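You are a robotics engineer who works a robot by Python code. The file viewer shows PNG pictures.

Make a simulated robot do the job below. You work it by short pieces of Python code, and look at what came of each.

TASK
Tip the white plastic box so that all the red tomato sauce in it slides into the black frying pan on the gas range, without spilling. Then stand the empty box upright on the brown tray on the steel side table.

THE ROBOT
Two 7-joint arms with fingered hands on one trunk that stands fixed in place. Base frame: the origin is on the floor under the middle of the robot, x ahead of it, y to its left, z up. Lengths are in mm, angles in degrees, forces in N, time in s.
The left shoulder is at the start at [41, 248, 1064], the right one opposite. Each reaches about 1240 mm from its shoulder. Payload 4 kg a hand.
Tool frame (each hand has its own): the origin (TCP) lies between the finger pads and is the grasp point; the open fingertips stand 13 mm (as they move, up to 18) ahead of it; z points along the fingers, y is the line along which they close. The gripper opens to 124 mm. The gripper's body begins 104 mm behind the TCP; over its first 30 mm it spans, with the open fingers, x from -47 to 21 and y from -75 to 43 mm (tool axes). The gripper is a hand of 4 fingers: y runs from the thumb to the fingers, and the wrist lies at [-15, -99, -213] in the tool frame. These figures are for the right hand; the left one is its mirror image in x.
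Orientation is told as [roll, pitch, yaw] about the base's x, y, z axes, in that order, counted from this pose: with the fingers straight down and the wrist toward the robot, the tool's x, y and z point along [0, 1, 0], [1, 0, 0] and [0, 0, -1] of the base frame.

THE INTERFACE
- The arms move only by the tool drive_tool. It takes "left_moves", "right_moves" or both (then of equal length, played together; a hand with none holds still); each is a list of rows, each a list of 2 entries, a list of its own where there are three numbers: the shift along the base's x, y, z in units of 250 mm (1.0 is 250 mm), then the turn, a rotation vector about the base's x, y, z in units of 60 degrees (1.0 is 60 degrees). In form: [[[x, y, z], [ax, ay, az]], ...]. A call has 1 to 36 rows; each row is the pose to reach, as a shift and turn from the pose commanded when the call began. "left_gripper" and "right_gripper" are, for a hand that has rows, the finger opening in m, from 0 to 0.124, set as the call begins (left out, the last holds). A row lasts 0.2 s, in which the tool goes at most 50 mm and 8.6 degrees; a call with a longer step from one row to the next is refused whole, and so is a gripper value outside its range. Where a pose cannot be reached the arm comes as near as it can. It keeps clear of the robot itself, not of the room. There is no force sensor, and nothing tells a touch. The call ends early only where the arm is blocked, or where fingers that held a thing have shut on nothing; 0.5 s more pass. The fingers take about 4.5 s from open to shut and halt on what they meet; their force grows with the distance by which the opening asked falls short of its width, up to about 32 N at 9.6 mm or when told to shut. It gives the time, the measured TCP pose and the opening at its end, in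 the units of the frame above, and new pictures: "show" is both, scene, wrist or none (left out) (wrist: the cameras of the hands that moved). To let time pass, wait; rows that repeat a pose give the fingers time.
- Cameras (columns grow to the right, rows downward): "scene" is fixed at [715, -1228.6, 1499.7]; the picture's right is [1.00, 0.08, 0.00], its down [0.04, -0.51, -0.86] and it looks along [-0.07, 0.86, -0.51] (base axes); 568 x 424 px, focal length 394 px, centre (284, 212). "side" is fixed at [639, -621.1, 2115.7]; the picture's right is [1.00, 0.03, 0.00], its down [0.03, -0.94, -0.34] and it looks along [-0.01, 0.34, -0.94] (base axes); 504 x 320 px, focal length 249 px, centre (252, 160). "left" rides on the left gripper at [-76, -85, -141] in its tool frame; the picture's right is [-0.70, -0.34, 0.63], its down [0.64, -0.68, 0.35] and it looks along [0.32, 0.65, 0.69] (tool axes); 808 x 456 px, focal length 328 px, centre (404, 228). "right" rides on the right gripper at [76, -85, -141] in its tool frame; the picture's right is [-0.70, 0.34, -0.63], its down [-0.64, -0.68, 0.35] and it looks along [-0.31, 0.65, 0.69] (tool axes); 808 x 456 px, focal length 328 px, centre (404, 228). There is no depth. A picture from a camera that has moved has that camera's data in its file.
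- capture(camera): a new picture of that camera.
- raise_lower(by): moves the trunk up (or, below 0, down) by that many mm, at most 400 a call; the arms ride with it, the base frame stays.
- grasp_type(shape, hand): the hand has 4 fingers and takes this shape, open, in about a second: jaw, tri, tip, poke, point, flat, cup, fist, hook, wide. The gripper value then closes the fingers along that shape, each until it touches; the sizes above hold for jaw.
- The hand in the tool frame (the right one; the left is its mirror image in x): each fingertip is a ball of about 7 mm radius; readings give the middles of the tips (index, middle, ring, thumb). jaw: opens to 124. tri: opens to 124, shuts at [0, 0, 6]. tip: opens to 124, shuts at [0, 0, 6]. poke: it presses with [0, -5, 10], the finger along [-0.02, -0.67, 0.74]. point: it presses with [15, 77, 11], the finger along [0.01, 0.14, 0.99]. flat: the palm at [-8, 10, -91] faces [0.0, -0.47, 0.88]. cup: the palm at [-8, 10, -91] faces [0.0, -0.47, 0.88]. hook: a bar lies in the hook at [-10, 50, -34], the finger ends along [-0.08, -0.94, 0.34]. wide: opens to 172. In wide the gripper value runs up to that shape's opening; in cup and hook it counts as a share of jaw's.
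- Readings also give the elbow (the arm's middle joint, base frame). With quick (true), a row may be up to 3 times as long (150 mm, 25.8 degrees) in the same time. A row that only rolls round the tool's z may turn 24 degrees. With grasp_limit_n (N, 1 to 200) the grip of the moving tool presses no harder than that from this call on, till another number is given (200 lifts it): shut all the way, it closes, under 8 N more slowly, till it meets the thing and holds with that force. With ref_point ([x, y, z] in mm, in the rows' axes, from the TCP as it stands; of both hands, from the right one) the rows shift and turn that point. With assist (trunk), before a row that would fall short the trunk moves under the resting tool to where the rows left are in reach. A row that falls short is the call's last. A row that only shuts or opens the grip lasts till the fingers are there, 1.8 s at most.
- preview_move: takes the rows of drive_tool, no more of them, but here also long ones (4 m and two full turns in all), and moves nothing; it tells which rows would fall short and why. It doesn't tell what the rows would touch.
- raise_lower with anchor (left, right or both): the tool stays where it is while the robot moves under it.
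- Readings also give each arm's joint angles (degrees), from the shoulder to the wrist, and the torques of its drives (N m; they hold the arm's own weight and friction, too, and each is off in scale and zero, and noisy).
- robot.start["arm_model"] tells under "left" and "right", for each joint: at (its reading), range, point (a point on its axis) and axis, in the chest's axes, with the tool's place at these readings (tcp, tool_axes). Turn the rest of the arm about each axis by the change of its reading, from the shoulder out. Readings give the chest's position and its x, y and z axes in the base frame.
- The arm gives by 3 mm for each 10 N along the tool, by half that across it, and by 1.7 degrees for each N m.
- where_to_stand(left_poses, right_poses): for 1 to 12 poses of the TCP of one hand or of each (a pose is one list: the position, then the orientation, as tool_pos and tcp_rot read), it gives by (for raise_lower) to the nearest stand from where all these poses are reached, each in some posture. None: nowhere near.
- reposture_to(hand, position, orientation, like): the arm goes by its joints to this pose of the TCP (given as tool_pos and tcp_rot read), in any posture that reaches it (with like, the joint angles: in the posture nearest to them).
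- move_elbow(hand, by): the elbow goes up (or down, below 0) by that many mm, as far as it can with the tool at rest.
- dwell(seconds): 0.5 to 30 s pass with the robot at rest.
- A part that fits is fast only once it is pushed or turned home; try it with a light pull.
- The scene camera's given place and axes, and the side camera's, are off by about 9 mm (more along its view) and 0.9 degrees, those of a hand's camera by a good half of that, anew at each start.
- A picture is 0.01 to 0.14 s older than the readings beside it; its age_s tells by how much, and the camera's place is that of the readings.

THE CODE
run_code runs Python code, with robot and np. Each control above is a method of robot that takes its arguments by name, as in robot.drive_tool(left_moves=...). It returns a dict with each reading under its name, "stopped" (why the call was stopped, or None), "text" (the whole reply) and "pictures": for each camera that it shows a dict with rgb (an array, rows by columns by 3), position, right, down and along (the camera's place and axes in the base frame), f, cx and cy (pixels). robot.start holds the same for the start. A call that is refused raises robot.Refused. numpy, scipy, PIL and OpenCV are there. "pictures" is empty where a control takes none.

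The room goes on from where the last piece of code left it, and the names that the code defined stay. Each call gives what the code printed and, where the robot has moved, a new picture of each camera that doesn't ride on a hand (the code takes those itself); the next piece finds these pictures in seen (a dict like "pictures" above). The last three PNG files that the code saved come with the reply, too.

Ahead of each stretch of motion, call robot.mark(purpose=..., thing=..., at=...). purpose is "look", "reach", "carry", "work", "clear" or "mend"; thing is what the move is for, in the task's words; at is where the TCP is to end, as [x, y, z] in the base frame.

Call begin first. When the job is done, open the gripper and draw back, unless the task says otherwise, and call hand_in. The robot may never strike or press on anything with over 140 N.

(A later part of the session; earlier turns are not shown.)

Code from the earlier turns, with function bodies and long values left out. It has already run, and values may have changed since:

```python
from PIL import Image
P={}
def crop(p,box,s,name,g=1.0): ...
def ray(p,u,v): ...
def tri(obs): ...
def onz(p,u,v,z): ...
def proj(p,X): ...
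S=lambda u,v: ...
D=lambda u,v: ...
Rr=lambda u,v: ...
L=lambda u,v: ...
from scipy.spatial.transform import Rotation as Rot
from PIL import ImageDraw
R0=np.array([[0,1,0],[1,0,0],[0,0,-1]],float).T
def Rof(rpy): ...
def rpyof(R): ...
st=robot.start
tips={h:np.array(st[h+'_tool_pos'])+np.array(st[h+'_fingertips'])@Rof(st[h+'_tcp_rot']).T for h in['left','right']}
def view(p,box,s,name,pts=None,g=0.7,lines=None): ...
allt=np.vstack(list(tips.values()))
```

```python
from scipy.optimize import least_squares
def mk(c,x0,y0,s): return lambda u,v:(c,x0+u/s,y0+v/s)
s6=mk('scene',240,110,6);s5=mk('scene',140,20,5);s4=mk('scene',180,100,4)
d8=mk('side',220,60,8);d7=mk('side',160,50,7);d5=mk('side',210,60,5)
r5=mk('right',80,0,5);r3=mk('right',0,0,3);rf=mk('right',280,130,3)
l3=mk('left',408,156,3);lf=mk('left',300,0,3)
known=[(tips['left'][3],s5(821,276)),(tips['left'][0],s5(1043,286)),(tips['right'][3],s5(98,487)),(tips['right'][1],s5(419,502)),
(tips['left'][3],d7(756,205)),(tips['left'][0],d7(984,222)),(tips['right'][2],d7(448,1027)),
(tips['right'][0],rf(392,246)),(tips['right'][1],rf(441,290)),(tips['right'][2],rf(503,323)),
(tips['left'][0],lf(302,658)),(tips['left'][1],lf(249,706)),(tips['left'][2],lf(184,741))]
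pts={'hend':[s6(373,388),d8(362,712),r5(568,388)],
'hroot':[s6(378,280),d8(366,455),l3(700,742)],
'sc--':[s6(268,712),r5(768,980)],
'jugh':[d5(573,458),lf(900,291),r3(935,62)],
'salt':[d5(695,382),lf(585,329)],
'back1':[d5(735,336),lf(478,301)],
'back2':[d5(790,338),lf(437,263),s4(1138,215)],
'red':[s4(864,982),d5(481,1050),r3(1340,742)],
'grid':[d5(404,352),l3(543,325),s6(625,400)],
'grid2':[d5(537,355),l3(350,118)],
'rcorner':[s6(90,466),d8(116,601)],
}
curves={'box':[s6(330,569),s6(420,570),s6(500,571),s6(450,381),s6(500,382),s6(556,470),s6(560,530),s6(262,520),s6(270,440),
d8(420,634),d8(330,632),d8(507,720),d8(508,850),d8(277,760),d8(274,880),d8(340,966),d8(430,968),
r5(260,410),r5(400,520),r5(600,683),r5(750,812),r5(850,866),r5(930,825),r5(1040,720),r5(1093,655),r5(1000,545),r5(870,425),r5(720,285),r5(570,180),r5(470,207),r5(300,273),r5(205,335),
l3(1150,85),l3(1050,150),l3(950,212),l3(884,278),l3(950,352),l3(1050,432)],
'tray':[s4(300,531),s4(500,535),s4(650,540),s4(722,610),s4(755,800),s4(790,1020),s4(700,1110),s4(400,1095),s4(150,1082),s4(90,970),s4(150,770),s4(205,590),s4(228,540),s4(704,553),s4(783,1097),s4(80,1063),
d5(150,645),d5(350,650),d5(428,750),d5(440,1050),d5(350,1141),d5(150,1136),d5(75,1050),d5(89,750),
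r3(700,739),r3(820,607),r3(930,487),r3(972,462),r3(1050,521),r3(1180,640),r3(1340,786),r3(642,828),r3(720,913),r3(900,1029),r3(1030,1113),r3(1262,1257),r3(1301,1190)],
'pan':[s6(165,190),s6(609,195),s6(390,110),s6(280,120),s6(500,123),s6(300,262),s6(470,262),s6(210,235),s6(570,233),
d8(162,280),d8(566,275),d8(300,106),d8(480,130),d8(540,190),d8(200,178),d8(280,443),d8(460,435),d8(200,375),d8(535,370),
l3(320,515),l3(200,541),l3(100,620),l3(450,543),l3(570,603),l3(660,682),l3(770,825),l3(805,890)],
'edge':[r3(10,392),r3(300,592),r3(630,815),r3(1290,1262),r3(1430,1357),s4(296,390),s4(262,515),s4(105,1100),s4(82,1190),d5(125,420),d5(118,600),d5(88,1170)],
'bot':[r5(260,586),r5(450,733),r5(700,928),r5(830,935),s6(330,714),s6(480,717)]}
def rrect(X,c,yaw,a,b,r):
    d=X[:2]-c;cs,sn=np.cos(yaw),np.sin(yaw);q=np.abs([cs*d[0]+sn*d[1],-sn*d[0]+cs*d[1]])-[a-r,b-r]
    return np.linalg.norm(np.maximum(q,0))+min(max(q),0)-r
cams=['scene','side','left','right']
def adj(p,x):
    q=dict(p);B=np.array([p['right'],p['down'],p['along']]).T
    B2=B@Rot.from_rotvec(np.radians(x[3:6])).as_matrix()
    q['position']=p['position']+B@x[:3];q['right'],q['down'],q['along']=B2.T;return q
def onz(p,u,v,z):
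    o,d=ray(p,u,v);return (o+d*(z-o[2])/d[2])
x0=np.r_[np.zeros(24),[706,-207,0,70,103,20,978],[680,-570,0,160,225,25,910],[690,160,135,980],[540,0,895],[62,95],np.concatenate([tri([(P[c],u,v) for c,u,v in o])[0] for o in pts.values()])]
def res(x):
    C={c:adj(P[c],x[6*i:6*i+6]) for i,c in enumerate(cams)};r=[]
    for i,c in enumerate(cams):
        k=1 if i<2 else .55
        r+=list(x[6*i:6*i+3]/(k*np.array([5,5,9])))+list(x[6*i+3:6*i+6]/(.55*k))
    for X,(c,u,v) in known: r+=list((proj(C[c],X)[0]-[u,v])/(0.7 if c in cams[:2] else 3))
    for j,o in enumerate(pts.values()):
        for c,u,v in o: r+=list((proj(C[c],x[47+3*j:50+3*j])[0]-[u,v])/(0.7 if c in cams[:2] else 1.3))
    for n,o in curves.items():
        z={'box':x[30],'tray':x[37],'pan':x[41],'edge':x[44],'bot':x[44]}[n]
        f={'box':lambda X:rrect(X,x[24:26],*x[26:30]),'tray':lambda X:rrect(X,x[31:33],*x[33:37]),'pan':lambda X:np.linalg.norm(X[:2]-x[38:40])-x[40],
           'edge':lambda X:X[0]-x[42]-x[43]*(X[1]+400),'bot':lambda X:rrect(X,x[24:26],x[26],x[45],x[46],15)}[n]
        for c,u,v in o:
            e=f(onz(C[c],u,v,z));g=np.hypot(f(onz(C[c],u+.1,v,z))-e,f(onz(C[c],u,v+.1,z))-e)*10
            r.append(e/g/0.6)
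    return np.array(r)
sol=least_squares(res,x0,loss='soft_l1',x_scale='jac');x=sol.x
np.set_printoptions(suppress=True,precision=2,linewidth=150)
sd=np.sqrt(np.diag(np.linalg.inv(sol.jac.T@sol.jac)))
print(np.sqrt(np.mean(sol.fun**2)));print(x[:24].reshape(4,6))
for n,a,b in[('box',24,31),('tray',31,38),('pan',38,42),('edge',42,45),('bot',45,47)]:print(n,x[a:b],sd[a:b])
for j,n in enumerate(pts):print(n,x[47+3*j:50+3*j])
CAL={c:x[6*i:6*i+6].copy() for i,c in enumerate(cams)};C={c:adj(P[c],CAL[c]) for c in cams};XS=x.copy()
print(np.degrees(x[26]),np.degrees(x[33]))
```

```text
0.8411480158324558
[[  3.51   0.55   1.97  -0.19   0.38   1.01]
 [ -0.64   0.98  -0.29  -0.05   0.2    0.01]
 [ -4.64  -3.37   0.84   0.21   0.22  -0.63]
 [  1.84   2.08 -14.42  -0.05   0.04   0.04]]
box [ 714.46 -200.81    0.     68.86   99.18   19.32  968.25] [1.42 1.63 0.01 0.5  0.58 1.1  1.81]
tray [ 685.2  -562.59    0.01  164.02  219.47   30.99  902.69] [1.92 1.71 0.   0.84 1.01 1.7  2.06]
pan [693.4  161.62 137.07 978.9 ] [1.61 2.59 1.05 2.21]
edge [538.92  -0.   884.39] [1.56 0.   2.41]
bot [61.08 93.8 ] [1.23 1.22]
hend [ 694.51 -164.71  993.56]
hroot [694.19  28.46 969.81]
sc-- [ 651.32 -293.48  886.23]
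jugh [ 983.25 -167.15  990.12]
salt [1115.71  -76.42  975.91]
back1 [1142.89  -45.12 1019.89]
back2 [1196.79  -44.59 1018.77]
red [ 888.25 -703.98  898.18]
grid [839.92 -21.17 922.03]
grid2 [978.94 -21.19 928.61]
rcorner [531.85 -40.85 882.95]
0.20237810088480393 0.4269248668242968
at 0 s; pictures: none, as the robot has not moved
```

```python
AM=st['arm_model']
def fk(h,q,rd):
    m=AM[h];R=np.eye(3);t=np.zeros(3);J=[]
    for i in range(7):
        a=np.array(m['axis'][i]);a/=np.linalg.norm(a);p=np.array(m['point'][i])
        J.append(R@p+t)
        Ri=Rot.from_rotvec(a*np.radians(q[i]-m['at'][i])).as_matrix()
        t=R@(p-Ri@p)+t;R=R@Ri
    Cc=np.array(rd['chest axes']).T;c=np.array(rd['chest position'])
    return Cc@(R@np.array(m['tcp'])+t)+c,Cc@R@np.array(m['tool_axes']).T,np.array(J)@Cc.T+c
def ik(h,p,R,q0,rd):
    rg=np.array(AM[h]['range']);mid=rg.mean(1);hw=(rg[:,1]-rg[:,0])/2
    def f(q):
        pp,RR,_=fk(h,q,rd)
        return np.r_[pp-p,300*Rot.from_matrix(RR@R.T).as_rotvec(),0.02*(q-q0),0.6*((q-mid)/hw)**5]
    s=least_squares(f,np.clip(q0,rg[:,0]+.1,rg[:,1]-.1),bounds=(rg[:,0],rg[:,1]))
    return s.x,np.linalg.norm(s.fun[:6])
Rx=lambda a:Rot.from_euler('x',a,degrees=True).as_matrix()
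Ry=lambda a:Rot.from_euler('y',a,degrees=True).as_matrix()
Rz=lambda a:Rot.from_euler('z',a,degrees=True).as_matrix()
B0=np.array([714.5,-200.8,968.2]) # rim centre
for h in['right','left']:
    Rg=Ry(6)@Rx(35)@R0;g=np.array([-5,-5,-28.])
    q=np.array(st[h+'_joint angles']);print(h)
    seq=[('pre',B0+[0,-60,120],np.eye(3)),('grasp',B0,np.eye(3)),('out',B0+[80,-25,5],np.eye(3)),('up',B0+[80,-25,150],np.eye(3)),('over',np.array([693,20,1120]),np.eye(3))]
    for th,z in[(20,1090),(45,1060),(70,1035),(90,1020),(110,1015),(130,1015)]:
        Rb=Rx(-th);seq.append((th,np.array([693,145,z])-Rb@[0,99,0],Rb))
    for n,b,Rb in seq+seq[::-1][1:7]+[('tray',np.array([690,-540,975]),np.eye(3))]:
        q,e=ik(h,b+Rb@g,Rb@Rg,q,st);J=fk(h,q,st)[2]
        print(n,q.round(0),round(e,1),'elb',J[3].round(0),'wr',J[5].round(0))
```

```text
right
pre [ 76.  57. -39. 110.  84. -79.  60.] 0.0 elb [ 331. -671.  971.] wr [ 628. -400. 1236.]
grasp [ 67.  55. -43. 115.  74. -71.  64.] 0.0 elb [ 326. -659.  918.] wr [ 628. -340. 1116.]
out [ 70.  50. -44. 103.  75. -71.  56.] 0.0 elb [ 362. -632.  920.] wr [ 708. -365. 1121.]
up [ 83.  47. -43.  99.  80. -81.  57.] 0.0 elb [ 404. -614.  988.] wr [ 708. -365. 1266.]
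over [ 87.  32. -51. 113.  68. -86.  85.] 0.0 elb [ 491. -501.  997.] wr [ 607. -120. 1267.]
20 [100.  26. -62. 107.  69. -99.  81.] 0.0 elb [ 521. -447. 1089.] wr [ 607.  -29. 1310.]
45 [ 114.   18.  -78.   99.   72. -109.   74.] 0.0 elb [ 524. -376. 1206.] wr [ 607.   81. 1333.]
70 [ 127.    6.  -96.   89.   77. -113.   66.] 0.0 elb [ 499. -267. 1310.] wr [ 607.  202. 1310.]
90 [ 135.   -7. -111.   81.   82. -114.   57.] 0.0 elb [ 458. -154. 1360.] wr [ 607.  292. 1259.]
110 [ 140.  -20. -125.   74.   84. -115.   45.] 0.0 elb [ 413.  -40. 1362.] wr [ 607.  365. 1189.]
130 [ 139.  -23. -128.   77.   74. -115.   34.] 54.6 elb [ 409.  -19. 1351.] wr [ 590.  369. 1131.]
110 [ 140.  -20. -125.   74.   84. -115.   45.] 0.0 elb [ 413.  -40. 1362.] wr [ 607.  365. 1189.]
90 [ 142.  -10. -119.   81.   91. -107.   57.] 0.0 elb [ 420. -128. 1399.] wr [ 607.  292. 1259.]
70 [ 142.    2. -114.   89.   93.  -97.   67.] 0.0 elb [ 429. -234. 1411.] wr [ 607.  202. 1310.]
45 [ 139.   17. -108.   99.   93.  -84.   78.] 0.0 elb [ 436. -367. 1381.] wr [ 607.   81. 1333.]
20 [ 132.   30. -102.  107.   90.  -68.   87.] 0.0 elb [ 434. -478. 1316.] wr [ 607.  -29. 1310.]
over [125.  41. -99. 113.  86. -53.  93.] 0.0 elb [ 415. -560. 1247.] wr [ 607. -120. 1267.]
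tray [ 115.   84. -101.   98.  115.  -55.   22.] 0.0 elb [ 131. -761. 1083.] wr [ 604. -680. 1122.]
left
pre [ 115.  -14.  -88.   66.   64. -115.   56.] 0.0 elb [ 516.   89. 1203.] wr [ 630. -376. 1253.]
grasp [ 111.   -6.  -97.   79.   67. -109.   65.] 0.0 elb [ 541.  156. 1172.] wr [ 630. -316. 1133.]
out [ 112.  -12. -100.   62.   66. -102.   56.] 0.0 elb [ 529.  104. 1171.] wr [ 710. -341. 1138.]
up [ 121.  -14.  -98.   56.   72. -104.   48.] 0.0 elb [ 500.   91. 1251.] wr [ 710. -341. 1283.]
over [ 130.   17. -102.  100.   80. -105.   61.] 0.0 elb [ 478.  367. 1320.] wr [ 609.  -95. 1285.]
20 [128.  28. -96. 105.  83. -93.  67.] 0.0 elb [ 458.  457. 1294.] wr [ 609.    0. 1318.]
45 [123.  39. -89. 109.  86. -78.  72.] 0.0 elb [ 429.  548. 1238.] wr [ 609.  110. 1328.]
70 [115.  51. -83. 113.  90. -59.  74.] 0.0 elb [ 379.  630. 1166.] wr [ 609.  226. 1292.]
90 [106.  60. -79. 115.  96. -42.  73.] 0.0 elb [ 328.  680. 1109.] wr [ 609.  310. 1234.]
110 [ 93.  66. -72. 116. 111. -24.  62.] 0.0 elb [ 282.  709. 1052.] wr [ 609.  373. 1160.]
130 [ 61.  64. -42. 116. 130. -18.  43.] 0.0 elb [256. 703. 930.] wr [ 609.  409. 1073.]
110 [ 78.  63. -53. 116. 102. -32.  67.] 0.0 elb [295. 696. 989.] wr [ 609.  373. 1160.]
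90 [ 90.  57. -58. 115.  90. -51.  74.] 0.0 elb [ 351.  665. 1036.] wr [ 609.  310. 1234.]
70 [101.  49. -65. 113.  84. -69.  74.] 0.0 elb [ 408.  616. 1093.] wr [ 609.  226. 1292.]
45 [112.  38. -75. 109.  80. -88.  71.] 0.0 elb [ 459.  539. 1170.] wr [ 609.  110. 1328.]
20 [ 121.   28.  -88.  105.   78. -100.   65.] 0.0 elb [ 481.  459. 1245.] wr [ 609.    0. 1318.]
over [ 128.   17. -100.  100.   78. -106.   61.] 0.0 elb [ 483.  369. 1310.] wr [ 609.  -95. 1285.]
tray [108. -23. -90.  63.  61. -98.  67.] 154.5 elb [ 497.   11. 1142.] wr [ 568. -465. 1154.]
at 0 s; pictures: none, as the robot has not moved
```

```python
h='right'
for lean,yaw in[(35,25),(35,40),(25,40),(35,55)]:
    Rg=Ry(6)@Rx(lean)@R0;g=np.array([-5,-5,-28.])
    q=np.array(st[h+'_joint angles']);print(lean,yaw)
    seq=[('pre',B0+[0,-60,120],np.eye(3)),('grasp',B0,np.eye(3)),('up',B0+[80,-25,100],np.eye(3))]
    for th,z in[(0,1100),(20,1080),(45,1050),(70,1030),(90,1020),(110,1015),(135,1015)]:
        Rb=Rz(yaw)@Rx(-th);seq.append((th,np.array([700,150,z])-Rb@[0,99,0],Rb))
    for n,b,Rb in seq:
        q,e=ik(h,b+Rb@g,Rb@Rg,q,st);J=fk(h,q,st)[2]
        print(n,q.round(0),round(e,1),'elb',J[3].round(0),'wr',J[5].round(0),'cam',(b+Rb@g+Rb@Rg@[76,-85,-141]).round(0))
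```

```text
35 25
pre [ 76.  57. -39. 110.  84. -79.  60.] 0.0 elb [ 331. -671.  971.] wr [ 628. -400. 1236.] cam [ 642. -284. 1227.]
grasp [ 67.  55. -43. 115.  74. -71.  64.] 0.0 elb [ 326. -659.  918.] wr [ 628. -340. 1116.] cam [ 642. -224. 1107.]
up [ 78.  49. -43. 101.  79. -78.  57.] 0.0 elb [ 389. -621.  962.] wr [ 708. -365. 1216.] cam [ 722. -249. 1207.]
0 [ 86.  25. -50.  96.  82. -80.  53.] 0.0 elb [ 515. -445.  980.] wr [ 723. -103. 1247.] cam [ 686.    8. 1239.]
20 [ 96.  23. -59.  96.  75. -89.  50.] 0.0 elb [ 530. -426. 1059.] wr [ 695.  -44. 1300.] cam [ 663.   58. 1253.]
45 [107.  18. -72.  95.  68. -98.  47.] 0.0 elb [ 536. -380. 1152.] wr [ 649.   55. 1323.] cam [ 629.  130. 1235.]
70 [ 119.   10.  -86.   94.   63. -105.   44.] 0.0 elb [ 525. -307. 1244.] wr [ 598.  165. 1305.] cam [ 596.  200. 1193.]
90 [ 128.    2.  -99.   93.   61. -108.   43.] 0.0 elb [ 498. -227. 1312.] wr [ 560.  247. 1259.] cam [ 575.  245. 1143.]
110 [ 135.   -9. -111.   91.   60. -110.   40.] 0.0 elb [ 458. -134. 1353.] wr [ 529.  313. 1189.] cam [ 561.  276. 1083.]
135 [ 138.  -21. -123.   89.   55. -115.   34.] 0.0 elb [ 420.  -30. 1346.] wr [ 507.  361. 1079.] cam [ 556.  287. 1003.]
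35 40
pre [ 76.  57. -39. 110.  84. -79.  60.] 0.0 elb [ 331. -671.  971.] wr [ 628. -400. 1236.] cam [ 642. -284. 1227.]
grasp [ 67.  55. -43. 115.  74. -71.  64.] 0.0 elb [ 326. -659.  918.] wr [ 628. -340. 1116.] cam [ 642. -224. 1107.]
up [ 78.  49. -43. 101.  79. -78.  57.] 0.0 elb [ 389. -621.  962.] wr [ 708. -365. 1216.] cam [ 722. -249. 1207.]
0 [ 86.  20. -49.  85.  90. -84.  34.] 0.0 elb [ 532. -398.  982.] wr [ 787.  -88. 1247.] cam [ 723.    9. 1239.]
20 [ 95.  20. -56.  87.  81. -88.  32.] 0.0 elb [ 540. -394. 1049.] wr [ 746.  -39. 1300.] cam [ 688.   51. 1253.]
45 [104.  18. -67.  92.  69. -93.  31.] 0.0 elb [ 542. -373. 1125.] wr [ 675.   45. 1323.] cam [ 637.  112. 1235.]
70 [113.  13. -80.  97.  58. -98.  31.] 0.0 elb [ 536. -328. 1201.] wr [ 597.  138. 1305.] cam [ 587.  171. 1193.]
90 [ 121.    7.  -92.   99.   51. -102.   32.] 0.0 elb [ 520. -273. 1264.] wr [ 539.  208. 1259.] cam [ 555.  210. 1143.]
110 [ 129.   -1. -104.  101.   46. -106.   33.] 0.0 elb [ 492. -200. 1318.] wr [ 492.  263. 1189.] cam [ 533.  235. 1083.]
135 [ 135.  -13. -117.  101.   40. -112.   33.] 0.0 elb [ 450.  -96. 1348.] wr [ 458.  304. 1079.] cam [ 525.  245. 1003.]
25 40
pre [ 81.  55. -43. 110.  80. -86.  58.] 0.0 elb [ 352. -659.  992.] wr [ 630. -370. 1256.] cam [ 642. -257. 1228.]
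grasp [ 73.  53. -48. 115.  70. -79.  63.] 0.0 elb [ 351. -648.  939.] wr [ 630. -310. 1136.] cam [ 642. -197. 1108.]
up [ 83.  47. -48. 100.  75. -84.  55.] 0.0 elb [ 406. -611.  987.] wr [ 710. -335. 1236.] cam [ 722. -222. 1208.]
0 [ 90.  20. -52.  86.  85. -86.  32.] 0.0 elb [ 537. -396. 1009.] wr [ 769.  -63. 1268.] cam [ 705.   31. 1240.]
20 [ 98.  19. -60.  89.  76. -90.  30.] 0.0 elb [ 542. -388. 1075.] wr [ 724.   -9. 1309.] cam [ 671.   72. 1244.]
45 [107.  16. -72.  94.  64. -95.  29.] 0.0 elb [ 541. -363. 1148.] wr [ 654.   75. 1316.] cam [ 624.  128. 1216.]
70 [ 116.   11.  -85.   98.   54. -100.   29.] 0.0 elb [ 532. -313. 1224.] wr [ 580.  163. 1283.] cam [ 581.  179. 1167.]
90 [ 124.    4.  -97.  100.   47. -104.   30.] 0.0 elb [ 512. -253. 1284.] wr [ 528.  225. 1228.] cam [ 554.  210. 1115.]
110 [ 131.   -4. -109.  101.   43. -108.   31.] 0.0 elb [ 481. -175. 1332.] wr [ 488.  271. 1153.] cam [ 539.  229. 1056.]
135 [ 136.  -16. -122.  101.   36. -115.   30.] 0.0 elb [ 441.  -73. 1346.] wr [ 465.  300. 1043.] cam [538. 230. 983.]
35 55
pre [ 76.  57. -39. 110.  84. -79.  60.] 0.0 elb [ 331. -671.  971.] wr [ 628. -400. 1236.] cam [ 642. -284. 1227.]
grasp [ 67.  55. -43. 115.  74. -71.  64.] 0.0 elb [ 326. -659.  918.] wr [ 628. -340. 1116.] cam [ 642. -224. 1107.]
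up [ 78.  49. -43. 101.  79. -78.  57.] 0.0 elb [ 389. -621.  962.] wr [ 708. -365. 1216.] cam [ 722. -249. 1207.]
0 [ 88.  13. -47.  73.  96. -90.  16.] 0.0 elb [ 548. -338.  994.] wr [ 846.  -57. 1247.] cam [ 759.   20. 1239.]
20 [ 94.  14. -54.  78.  86. -90.  14.] 0.0 elb [ 551. -350. 1046.] wr [ 793.  -20. 1300.] cam [ 714.   51. 1253.]
45 [101.  15. -63.  88.  71. -89.  14.] 0.0 elb [ 549. -355. 1100.] wr [ 703.   42. 1323.] cam [ 649.   97. 1235.]
70 [108.  14. -73.  98.  56. -92.  17.] 0.0 elb [ 544. -342. 1155.] wr [ 604.  112. 1305.] cam [ 585.  141. 1193.]
90 [114.  11. -83. 105.  44. -96.  20.] 0.0 elb [ 538. -314. 1203.] wr [ 530.  164. 1259.] cam [ 544.  170. 1143.]
110 [ 120.    6.  -95.  109.   32. -101.   22.] 0.0 elb [ 526. -268. 1250.] wr [ 470.  206. 1189.] cam [ 517.  189. 1083.]
135 [ 127.   -3. -110.  112.   19. -110.   24.] 0.0 elb [ 503. -188. 1295.] wr [ 427.  236. 1079.] cam [ 507.  196. 1003.]
at 0 s; pictures: none, as the robot has not moved
```

```python
from scipy.interpolate import CubicSpline,PchipInterpolator
CMD={h:(np.array(st[h+'_tool_pos']),Rof(st[h+'_tcp_rot'])) for h in['left','right']}
def rows(h,poses):
    p0,Rc=CMD[h]
    return [[((p-p0)/250).tolist(),(Rot.from_matrix(R@Rc.T).as_rotvec(degrees=True)/60).tolist()] for p,R in poses]
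ease=lambda t:t*t*(3-2*t)
def slerp(A,B,t): return Rot.from_rotvec(t*Rot.from_matrix(B@A.T).as_rotvec()).as_matrix()@A
def bez(c,t):
    c=[np.array(k,float) for k in c]
    while len(c)>1:c=[a+(b-a)*t for a,b in zip(c,c[1:])]
    return c[0]
def path(h,ctrl,R,n):
    p0,Rc=CMD[h];return [(bez([p0]+ctrl,ease(i/n)),slerp(Rc,R,ease(i/n))) for i in range(1,n+1)]
def go(right=None,left=None,**kw):
    global last
    a={}
    if right:a['right_moves']=rows('right',right)
    if left:a['left_moves']=rows('left',left)
    last=r=robot.drive_tool(**a,**kw)
    for h,ps in(('right',right),('left',left)):
        if ps:
            CMD[h]=ps[-1] if not r['stopped'] else (np.array(r[h+'_tool_pos']),Rof(r[h+'_tcp_rot']))
            print(h,'want',ps[-1][0],rpyof(ps[-1][1]))
    print(r['text']);return r
Rg=Ry(6)@Rx(35)@R0
pre=B0+[-3,-50,70]
rp=path('right',[[620,-340,1200],pre],Rg,16);lp=path('left',[[600,600,1240]],R0,18)
rp=path('right',[[620,-340,1200],pre],Rg,18)
print(robot.preview_move(right_moves=rows('right',rp),left_moves=rows('left',lp))['text'])
```

```text
every row is in reach
left fingertips at the last pose, as now bent (base frame): [[667.0, 593.0, 1236.0], [667.0, 610.0, 1236.0], [668.0, 627.0, 1241.0], [529.0, 601.0, 1240.0]]
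right fingertips at the last pose, as now bent (base frame): [[778.0, -240.0, 1033.0], [777.0, -254.0, 1023.0], [778.0, -271.0, 1018.0], [641.0, -249.0, 1046.0]]
at 0 s; pictures: scene, side
```

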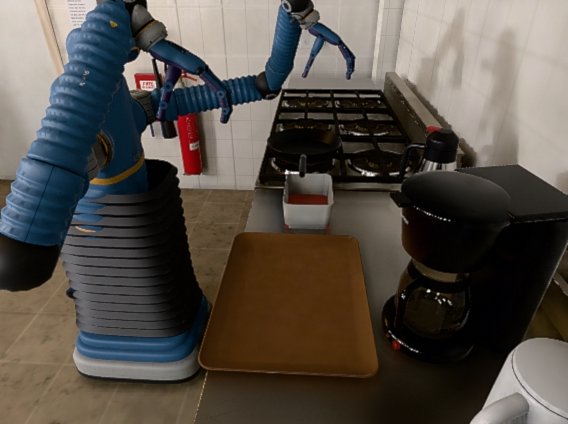

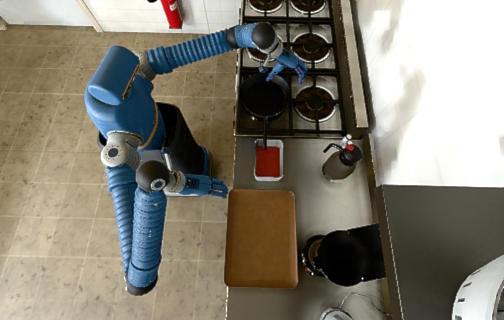

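```python
robot.mark(purpose='reach',thing='white plastic box',at=(B0+[-5,-5,-28]).tolist())
r=robot.grasp_type(shape='wide',hand='right');print(r['text'])
def cap(c): return adj(robot.capture(camera=c)['pictures'][c],CAL[c])
def tipsof(r,h='right'): return np.array(r[h+'_tool_pos'])+np.array(r[h+'_fingertips'])@Rof(r[h+'_tcp_rot']).T
W=cap('scene');view(W,(130,10,260,130),8,'a.png',tipsof(r))
Wr=cap('right');view(Wr,(0,0,808,456),1,'b.png',tipsof(r))
```

```text
t: 0.9
left_tool_pos: [761.6, 59.7, 1232.4]
left_tcp_rot: [0.1, 0.1, 0.1]
left_opening: 123.5
left_shape: jaw
left_fingertips: [[-8.5, 68.4, 4.8], [9.6, 68.8, 4.6], [26.3, 69.8, 0.4], [0.5, -68.3, 0.5]]
left_joint angles: [102.4, 20.8, -48.2, 92.5, 56.6, -115.6, 52.1]
left_joint torques: [62.95, -1.68, 12.57, 4.88, -0.39, 1.04, 0.02]
left_elbow: [536.2, 406.7, 1119.9]
right_tool_pos: [467.7, -428.5, 1248.8]
right_tcp_rot: [0.0, 0.1, -0.1]
right_opening: 171.4
right_shape: wide
right_fingertips: [[7.8, 92.6, -12.3], [-8.7, 92.0, -12.0], [-25.6, 91.8, -14.7], [-0.1, -90.8, -16.2]]
right_joint angles: [102.1, 70.5, -34.2, 122.1, 93.3, -115.7, 47.0]
right_joint torques: [20.96, -3.74, 9.31, -7.02, -0.17, 0.7, -0.17]
right_elbow: [233.6, -731.3, 1106.2]
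trunk travel left (down, up): [-227.0, 251.0]
chest position: [5.6, -3.1, 1067.9]
chest axes: [[0.9878, 0.0004, -0.1555], [0.0, 1.0, 0.0027], [0.1555, -0.0026, 0.9878]]
at 1 s; pictures: scene, side, a.png, b.png
```

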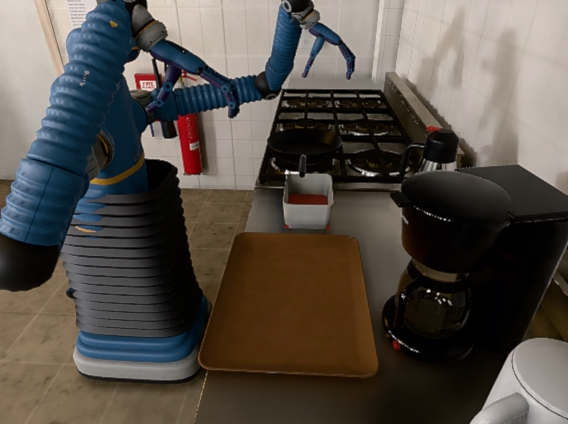

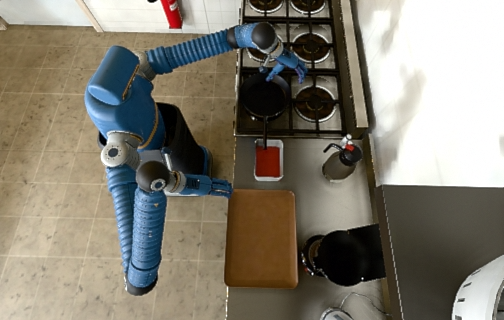

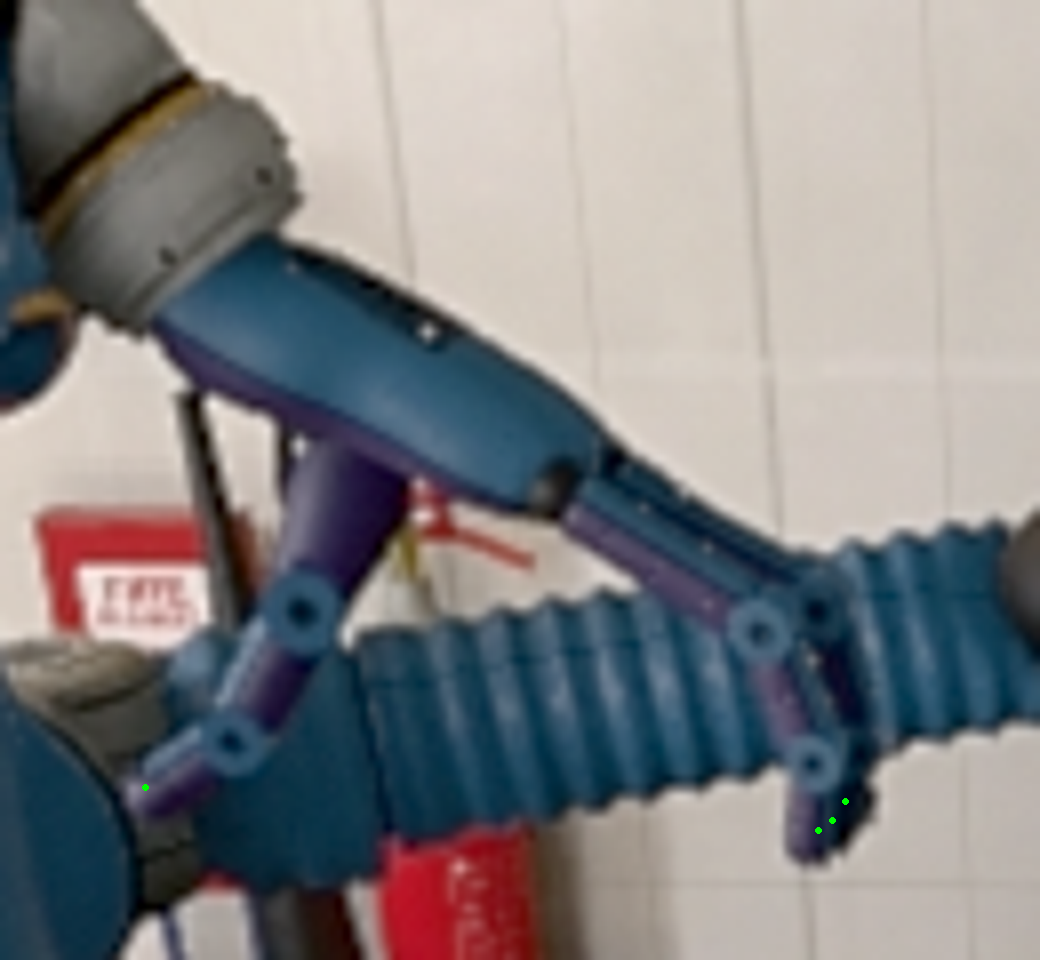

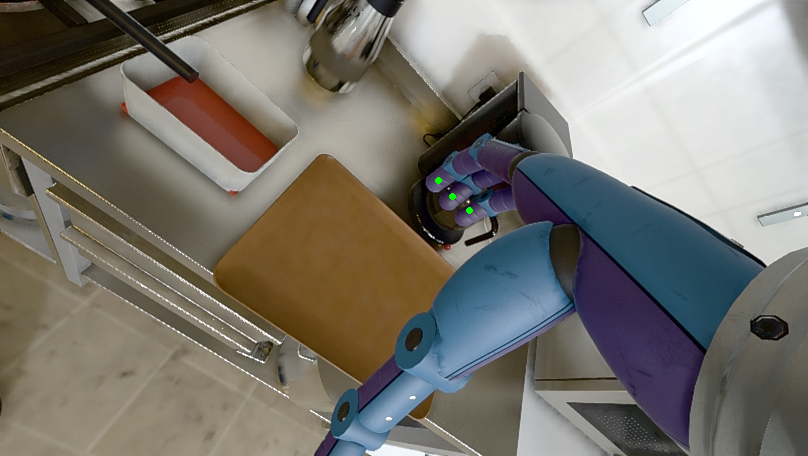

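```python
def ony(p,u,v,y):
    o,d=ray(p,u,v);return o+d*(y-o[1])/d[1]
T=np.array(r['right_tool_pos'])
for n,f,th,rg in[('jaw',s5,[(170,235),(141,334),(118,427),(98,487)],[(293,255),(403,372),(426,456),(413,500)]),('wide',mk('scene',130,10,8),[(355,460),(300,612),(232,741),(150,793)],[(553,490),(758,633),(814,763),(808,840)])]:
    for nm,l,y in[('thumb',th,-436),('ring',rg,-460)]:
        a=np.array([(ony(W,*f(*k)[1:],y)-T)[[0,2]]*[1,-1] for k in l]);d=np.diff(a,axis=0)
        print(n,nm,a.round(0).tolist(),np.degrees(np.arctan2(d[:,0],d[:,1])).round(0))
```

```text
jaw thumb [[-20.0, -101.0], [-38.0, -63.0], [-54.0, -25.0], [-67.0, 0.0]] [-25. -23. -27.]
jaw ring [[35.0, -98.0], [73.0, -54.0], [79.0, -21.0], [72.0, -3.0]] [ 41.  11. -21.]
wide thumb [[-19.0, -100.0], [-39.0, -63.0], [-62.0, -31.0], [-87.0, -17.0]] [-29. -36. -61.]
wide ring [[36.0, -98.0], [82.0, -65.0], [93.0, -33.0], [90.0, -14.0]] [54. 20. -9.]
at 1 s; pictures: none, as the robot has not moved
```

```python
def grips(lean,dep=22):
    return {'right':(np.array([0,-97.,-dep]),Rx(3.7)@Ry(lean)@Rz(90)@R0),'left':(np.array([4,97.,-dep]),Rx(-3.7)@Ry(lean)@Rz(-90)@R0)}
for lean in(25,):
  G=grips(lean)
  for h in['right','left']:
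    g,Rg=G[h];q=np.array(st[h+'_joint angles']);print(lean,h);sx=1 if h=='right' else -1
    seq=[('pre',B0+[35,0,75],np.eye(3)),('grasp',B0,np.eye(3)),('out',B0+[75,0,5],np.eye(3)),('up',B0+[75,0,150],np.eye(3))]
    pour=[]
    for th,z in[(0,1110),(20,1095),(45,1065),(70,1030),(90,1015),(110,1015),(135,1020)]:
        Rb=Ry(-th);pour.append((th,np.array([700,162,z])-Rb@[-69,0,0],Rb))
    for n,b,Rb in seq+pour+pour[::-1][2::2]+[('overtray',np.array([670,-400,1080]),np.eye(3)),('tray',np.array([660,-490,975]),np.eye(3))]:
        q,e=ik(h,b+Rb@g,Rb@Rg,q,st);J=fk(h,q,st)[2]
        print(n,q.round(0),round(e,1),'elb',J[3].round(0),'wr',J[5].round(0),'cam',(b+Rb@g+Rb@Rg@[76*sx,-85,-141]).round(0))
```

```text
25 right
pre [  81.   37.  -40.   75.  115. -114.  -33.] 0.0 elb [ 458. -543.  962.] wr [ 853. -409. 1201.] cam [ 740. -393. 1175.]
grasp [  75.   43.  -44.   83.  117. -107.  -35.] 0.0 elb [ 415. -585.  932.] wr [ 818. -409. 1126.] cam [ 705. -393. 1100.]
out [  83.   38.  -52.   68.  116. -108.  -43.] 0.0 elb [ 459. -544.  972.] wr [ 893. -409. 1131.] cam [ 780. -393. 1105.]
up [  96.   36.  -56.   62.  124. -113.  -38.] 0.0 elb [ 478. -531. 1066.] wr [ 893. -409. 1276.] cam [ 780. -393. 1250.]
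0 [ 97.  14. -61.  65. 119. -94. -23.] 0.0 elb [ 552. -346. 1071.] wr [ 873.  -46. 1268.] cam [ 760.  -30. 1242.]
20 [ 99.  19. -62.  77. 109. -85. -28.] 0.0 elb [ 543. -383. 1085.] wr [ 808.  -46. 1303.] cam [ 711.  -30. 1240.]
45 [ 99.  24. -63.  94.  92. -73. -29.] 0.0 elb [ 526. -434. 1081.] wr [ 710.  -46. 1299.] cam [ 649.  -30. 1201.]
70 [ 95.  29. -65. 110.  68. -64. -27.] 0.0 elb [ 509. -475. 1054.] wr [ 611.  -46. 1246.] cam [ 596.  -30. 1131.]
90 [ 91.  32. -66. 121.  44. -60. -24.] 0.0 elb [ 497. -493. 1015.] wr [ 542.  -46. 1188.] cam [ 568.  -30. 1075.]
110 [ 84.  33. -67. 129.  19. -58. -25.] 0.0 elb [ 485. -500.  963.] wr [ 492.  -46. 1123.] cam [ 555.  -30. 1026.]
135 [ 73.  33. -68. 132. -14. -49. -28.] 0.0 elb [ 455. -503.  879.] wr [ 466.  -46. 1030.] cam [564. -30. 969.]
90 [ 86.  30. -61. 121.  44. -63. -28.] 0.0 elb [ 500. -479.  981.] wr [ 542.  -46. 1188.] cam [ 568.  -30. 1075.]
45 [ 91.  20. -51.  94.  84. -82. -30.] 0.0 elb [ 537. -398. 1019.] wr [ 710.  -46. 1299.] cam [ 649.  -30. 1201.]
0 [  92.   11.  -50.   65.  110. -100.  -20.] 0.0 elb [ 555. -318. 1029.] wr [ 873.  -46. 1268.] cam [ 760.  -30. 1242.]
overtray [  94.   59.  -62.   76.  133. -115.  -46.] 0.0 elb [ 333. -679. 1058.] wr [ 774. -608. 1238.] cam [ 661. -592. 1212.]
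tray [  90.   65.  -69.   71.  130. -114.  -61.] 0.0 elb [ 291. -704. 1041.] wr [ 764. -698. 1133.] cam [ 651. -682. 1107.]
25 left
pre [  81.    3.  -36.   70.   93. -106.  -18.] 0.0 elb [544. 253. 931.] wr [ 857.    7. 1201.] cam [ 744.   -9. 1175.]
grasp [  74.    7.  -41.   78.   94. -100.  -17.] 0.0 elb [524. 290. 876.] wr [ 822.    7. 1126.] cam [ 709.   -9. 1100.]
out [  81.    5.  -44.   62.   96. -100.  -27.] 0.0 elb [544. 267. 933.] wr [ 897.    7. 1131.] cam [ 784.   -9. 1105.]
up [  93.    3.  -44.   57.  103. -103.  -23.] 0.0 elb [ 560.  254. 1037.] wr [ 897.    7. 1276.] cam [ 784.   -9. 1250.]
0 [  90.   33.  -45.   68.  117. -114.  -31.] 0.0 elb [ 489.  509. 1019.] wr [ 877.  370. 1268.] cam [ 764.  354. 1242.]
20 [  90.   39.  -46.   79.  111. -103.  -41.] 0.0 elb [ 462.  551. 1028.] wr [ 812.  370. 1304.] cam [ 715.  354. 1241.]
45 [ 86.  46. -42.  96. 101. -88. -49.] 0.0 elb [ 415.  604. 1005.] wr [ 713.  370. 1302.] cam [ 652.  354. 1203.]
70 [ 76.  54. -37. 113.  89. -70. -56.] 0.0 elb [349. 656. 966.] wr [ 612.  370. 1250.] cam [ 598.  354. 1135.]
90 [ 66.  60. -33. 124.  77. -53. -60.] 0.0 elb [286. 690. 940.] wr [ 542.  370. 1192.] cam [ 568.  354. 1079.]
110 [ 51.  64. -26. 132.  60. -36. -62.] 0.0 elb [227. 709. 910.] wr [ 491.  370. 1127.] cam [ 554.  354. 1030.]
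135 [ 29.  58. -13. 136.  40. -17. -73.] 0.0 elb [173. 683. 811.] wr [ 463.  370. 1033.] cam [562. 354. 972.]
90 [ 60.  54. -23. 124.  75. -60. -63.] 0.0 elb [305. 662. 891.] wr [ 542.  370. 1192.] cam [ 568.  354. 1079.]
45 [ 82.  42. -35.  96.  96. -93. -49.] 0.0 elb [430. 582. 975.] wr [ 713.  370. 1302.] cam [ 652.  354. 1203.]
0 [  91.   34.  -47.   68.  119. -113.  -32.] 0.0 elb [ 486.  514. 1027.] wr [ 877.  370. 1268.] cam [ 764.  354. 1242.]
overtray [ 94.  -4. -59.  66. 107. -85. -11.] 0.0 elb [ 556.  185. 1036.] wr [ 778. -192. 1238.] cam [ 665. -208. 1212.]
tray [ 89. -11. -65.  60. 104. -78. -15.] 0.0 elb [541. 120. 998.] wr [ 768. -282. 1133.] cam [ 655. -298. 1107.]
at 1 s; pictures: none, as the robot has not moved
```

```python
for up in(170,):
  rd=dict(st);rd['chest position']=np.array(st['chest position'])+[0,0,up]
  G=grips(22)
  for h in['right','left']:
    g,Rg=G[h];q=np.array(st[h+'_joint angles']);print(up,h);sx=1 if h=='right' else -1
    q,e=ik(h,*CMD[h],q,rd)
    seq=[('pre',B0+[35,0,75],np.eye(3)),('grasp',B0,np.eye(3)),('out',B0+[75,0,5],np.eye(3)),('up',B0+[75,0,150],np.eye(3))]
    for n,b,Rb in seq+pour+pour[::-1][2::2]+[('overtray',np.array([670,-400,1080]),np.eye(3)),('tray',np.array([660,-490,975]),np.eye(3))]:
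        q,e=ik(h,b+Rb@g,Rb@Rg,q,rd);J=fk(h,q,rd)[2]
        print(n,q.round(0),round(e,1),'elb',J[3].round(0),'wr',J[5].round(0),'cam',(b+Rb@g+Rb@Rg@[76*sx,-85,-141]).round(0))
S_=[seq[1],seq[3],pour[0],pour[2],pour[4],pour[6],('t',np.array([660,-490,975]),np.eye(3))]
ps={h:[list(b+Rb@G[h][0])+list(rpyof(Rb@G[h][1])) for n,b,Rb in S_] for h in G}
print(robot.where_to_stand(left_poses=ps['left'],right_poses=ps['right'])['text'])
print('coffee tab',tri([(C['scene'],*s4(860,398)[1:]),(C['side'],*d5(522,1010)[1:])]))
```

```text
170 right
pre [  72.   42.  -48.   79.  112. -102.  -45.] 0.0 elb [ 412. -578. 1077.] wr [ 843. -409. 1206.] cam [ 732. -393. 1175.]
grasp [ 66.  46. -51.  84. 112. -96. -48.] 0.0 elb [ 375. -602. 1049.] wr [ 808. -409. 1131.] cam [ 697. -393. 1100.]
out [ 73.  39. -54.  69. 111. -99. -54.] 0.0 elb [ 429. -554. 1071.] wr [ 883. -409. 1136.] cam [ 772. -393. 1105.]
up [  83.   40.  -55.   70.  117. -104.  -46.] 0.0 elb [ 448. -560. 1142.] wr [ 883. -409. 1281.] cam [ 772. -393. 1250.]
0 [ 85.  17. -61.  73. 110. -87. -28.] 0.0 elb [ 536. -370. 1132.] wr [ 863.  -46. 1273.] cam [ 751.  -30. 1241.]
20 [ 86.  22. -62.  85.  98. -77. -31.] 0.0 elb [ 527. -409. 1140.] wr [ 797.  -46. 1304.] cam [ 703.  -30. 1236.]
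45 [ 84.  27. -64. 101.  78. -66. -31.] 0.0 elb [ 507. -454. 1128.] wr [ 700.  -46. 1295.] cam [ 643.  -30. 1194.]
70 [ 78.  31. -65. 115.  50. -59. -28.] 0.0 elb [ 479. -484. 1082.] wr [ 602.  -46. 1239.] cam [ 594.  -30. 1123.]
90 [ 70.  32. -65. 123.  24. -54. -28.] 0.0 elb [ 449. -494. 1025.] wr [ 537.  -46. 1178.] cam [ 569.  -30. 1066.]
110 [ 60.  32. -65. 127.  -2. -48. -30.] 0.0 elb [ 409. -496.  961.] wr [ 491.  -46. 1112.] cam [ 559.  -30. 1018.]
135 [ 45.  30. -61. 126. -37. -32. -30.] 0.0 elb [ 330. -482.  869.] wr [ 470.  -46. 1020.] cam [571. -30. 963.]
90 [ 66.  30. -62. 123.  24. -56. -31.] 0.0 elb [ 442. -484. 1001.] wr [ 537.  -46. 1178.] cam [ 569.  -30. 1066.]
45 [ 75.  22. -51. 101.  71. -76. -34.] 0.0 elb [ 501. -413. 1056.] wr [ 700.  -46. 1295.] cam [ 643.  -30. 1194.]
0 [ 78.  12. -48.  73.  99. -95. -26.] 0.0 elb [ 530. -333. 1077.] wr [ 863.  -46. 1273.] cam [ 751.  -30. 1241.]
overtray [  68.   58.  -41.   81.  118. -111.  -53.] 0.0 elb [ 308. -677. 1106.] wr [ 764. -608. 1243.] cam [ 652. -592. 1211.]
tray [  64.   62.  -47.   73.  117. -109.  -69.] 0.0 elb [ 274. -695. 1102.] wr [ 754. -698. 1138.] cam [ 642. -682. 1106.]
170 left
pre [ 71.   8. -43.  74.  90. -96. -27.] 0.0 elb [ 510.  293. 1014.] wr [ 847.    7. 1206.] cam [ 736.   -9. 1175.]
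grasp [ 65.  11. -47.  80.  89. -92. -27.] 0.0 elb [482. 317. 968.] wr [ 812.    7. 1131.] cam [ 701.   -9. 1100.]
out [ 71.   7. -48.  64.  90. -92. -36.] 0.0 elb [ 512.  283. 1016.] wr [ 887.    7. 1136.] cam [ 776.   -9. 1105.]
up [ 80.   7. -47.  65.  96. -96. -28.] 0.0 elb [ 540.  283. 1094.] wr [ 887.    7. 1281.] cam [ 776.   -9. 1250.]
0 [  76.   36.  -43.   75.  109. -107.  -40.] 0.0 elb [ 453.  530. 1088.] wr [ 867.  370. 1273.] cam [ 755.  354. 1241.]
20 [ 74.  41. -42.  87. 102. -95. -48.] 0.0 elb [ 421.  571. 1088.] wr [ 801.  370. 1305.] cam [ 707.  354. 1237.]
45 [ 66.  48. -37. 104.  91. -79. -56.] 0.0 elb [ 364.  619. 1064.] wr [ 702.  370. 1298.] cam [ 646.  354. 1197.]
70 [ 53.  55. -32. 118.  78. -58. -63.] 0.0 elb [ 284.  662. 1033.] wr [ 604.  370. 1243.] cam [ 595.  354. 1127.]
90 [ 40.  59. -26. 127.  64. -40. -68.] 0.0 elb [ 215.  683. 1008.] wr [ 537.  370. 1182.] cam [ 569.  354. 1070.]
110 [ 25.  57. -18. 131.  50. -24. -75.] 0.0 elb [153. 678. 963.] wr [ 490.  370. 1116.] cam [ 558.  354. 1022.]
135 [ 13.  54. -17. 130.  37.   2. -88.] 0.0 elb [ 97. 662. 922.] wr [ 467.  370. 1022.] cam [568. 354. 966.]
90 [ 39.  57. -24. 127.  64. -42. -69.] 0.0 elb [216. 676. 995.] wr [ 537.  370. 1182.] cam [ 569.  354. 1070.]
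45 [ 64.  46. -33. 104.  90. -81. -56.] 0.0 elb [ 367.  608. 1047.] wr [ 702.  370. 1298.] cam [ 646.  354. 1197.]
0 [  76.   36.  -44.   75.  110. -106.  -40.] 0.0 elb [ 452.  534. 1093.] wr [ 867.  370. 1273.] cam [ 755.  354. 1241.]
overtray [ 79.  -2. -59.  72.  94. -82. -16.] 0.0 elb [ 535.  196. 1079.] wr [ 768. -192. 1243.] cam [ 656. -208. 1211.]
tray [ 76. -10. -64.  61.  91. -74. -22.] 0.0 elb [ 512.  123. 1052.] wr [ 758. -282. 1138.] cam [ 646. -298. 1106.]
by: 0.0
coffee tab (array([ 857.1, -659.2, 1187.6]), [1.0, 1.0])
at 1 s; pictures: scene, side
```

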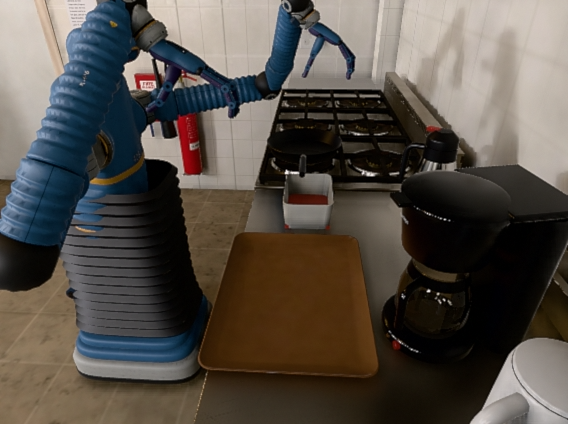

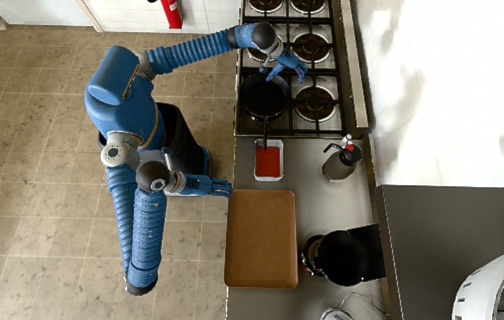

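```python
G=grips(25)
robot.mark(purpose='reach',thing='white plastic box',at=(B0+G['right'][0]).tolist())
r=robot.raise_lower(by=170,anchor='both');print(r['text'])
CMD={h:(np.array(r[h+'_tool_pos']),Rof(r[h+'_tcp_rot'])) for h in['left','right']}
PRE={h:B0+G[h][0]+[40,0,70] for h in G}
rp=path('right',[[690,-370,1180],PRE['right']],G['right'][1],24)
lp=path('left',[[795,-50,1150],PRE['left']],G['left'][1],24)
print(robot.preview_move(right_moves=rows('right',rp),left_moves=rows('left',lp))['text'])
```

```text
t: 4.4
left_tool_pos: [760.9, 59.1, 1230.2]
left_tcp_rot: [0.1, 0.1, 0.1]
left_opening: 123.5
left_shape: jaw
left_fingertips: [[-8.5, 68.4, 4.8], [9.6, 68.8, 4.6], [26.3, 69.8, 0.4], [0.5, -68.3, 0.5]]
left_joint angles: [82.4, 26.1, -54.3, 100.5, 51.2, -105.5, 55.8]
left_joint torques: [63.07, -1.26, 15.01, 4.44, -0.24, 1.04, 0.11]
left_elbow: [489.7, 449.6, 1188.2]
right_tool_pos: [467.6, -428.3, 1248.3]
right_tcp_rot: [0.0, 0.2, -0.1]
right_opening: 171.4
right_shape: wide
right_fingertips: [[7.8, 92.6, -12.3], [-9.1, 93.3, -12.7], [-25.8, 94.2, -17.0], [-0.1, -90.8, -16.2]]
right_joint angles: [78.9, 86.1, -43.7, 134.2, 85.9, -90.1, 46.8]
right_joint torques: [16.06, 5.03, 13.23, -6.5, -0.11, 0.58, -0.14]
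right_elbow: [79.3, -764.2, 1256.8]
trunk travel left (down, up): [-397.0, 81.0]
chest position: [-21.9, -2.7, 1239.2]
chest axes: [[0.9998, 0.0, -0.0209], [0.0, 1.0, 0.0026], [0.0209, -0.0026, 0.9998]]
every row is in reach
left fingertips at the last pose, as now bent (base frame): [[748.0, -171.0, 1022.0], [763.0, -171.0, 1015.0], [781.0, -172.0, 1012.0], [757.0, -33.0, 1013.0]]
right fingertips at the last pose, as now bent (base frame): [[750.0, -205.0, 1039.0], [766.0, -204.0, 1032.0], [783.0, -203.0, 1029.0], [759.0, -388.0, 1025.0]]
at 4 s; pictures: scene, side
```

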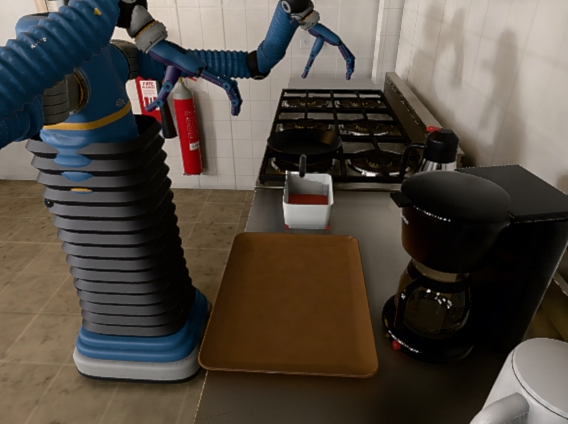

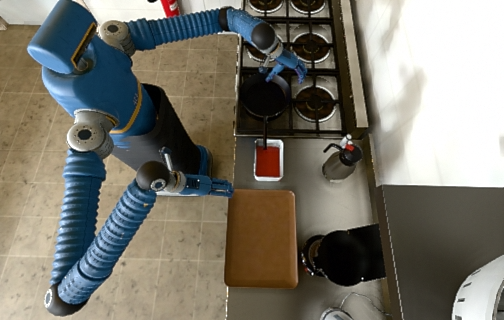

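```python
robot.mark(purpose='reach',thing='white plastic box',at=PRE['right'].tolist())
r=go(rp,lp,left_gripper=0.036,right_gripper=0.036)
def rr(a,b,rad,z):
    o=[]
    for k,(sx,sy) in enumerate([(1,1),(-1,1),(-1,-1),(1,-1)]):
        for t in np.radians(np.linspace(0,90,6)+90*k): o.append([sx*(a-rad)+rad*np.cos(t),sy*(b-rad)+rad*np.sin(t),z])
    return np.array(o+o[:1])
RIM=rr(68.9,99.2,19,0);BOT=rr(61,93.8,15,-84)
t=np.linspace(0,2*np.pi,60);PAN=np.c_[693.4+137*np.cos(t),161.6+137*np.sin(t),979+0*t]
Q={c:cap(c) for c in cams}
for c in['left','right']:view(Q[c],(0,0,808,456),2,c+'.png',np.vstack([tipsof(r,'left'),tipsof(r,'right')]),lines=[B0+RIM])
view(Q['scene'],(230,60,430,260),5,'a.png',np.vstack([tipsof(r,'left'),tipsof(r,'right')]),lines=[B0+RIM])
```

```text
right want [ 754.5 -297.8 1016.2] [25.  -3.7 90. ]
left want [ 758.5 -103.8 1016.2] [-25.   -3.7 -90. ]
t: 10.3
left_tool_pos: [755.7, -104.0, 1018.9]
left_tcp_rot: [-24.9, -3.7, -90.2]
left_opening: 36.1
left_shape: jaw
left_fingertips: [[-7.6, 24.7, 4.8], [8.4, 25.4, 4.2], [25.0, 26.2, 0.7], [-0.3, -25.6, 6.9]]
left_joint angles: [68.2, 9.2, -50.7, 67.3, 98.0, -92.8, -29.8]
left_joint torques: [68.81, -4.24, 11.55, 11.86, 1.09, 1.07, 0.17]
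left_elbow: [497.7, 301.8, 1060.1]
right_tool_pos: [752.8, -294.9, 1017.9]
right_tcp_rot: [25.1, -3.9, 89.8]
right_opening: 36.2
right_shape: wide
right_fingertips: [[8.8, 25.2, 4.3], [-9.4, 24.2, 5.1], [-25.6, 25.3, 0.8], [0.4, -26.0, 6.8]]
right_joint angles: [68.3, 40.3, -53.1, 72.6, 114.6, -102.3, -46.7]
right_joint torques: [45.19, 6.7, 15.25, 4.55, 1.21, 0.23, -0.17]
right_elbow: [405.7, -561.5, 1099.7]
left joints allow a turn about the tool's z of: [50.0, -200.0]
right joints allow a turn about the tool's z of: [220.0, -40.0]
trunk travel left (down, up): [-397.0, 81.0]
chest position: [-19.5, -2.6, 1240.0]
chest axes: [[0.9997, 0.0, -0.0234], [0.0, 1.0, 0.0024], [0.0234, -0.0024, 0.9997]]
at 10 s; pictures: scene, side, left.png, right.png, a.png
```

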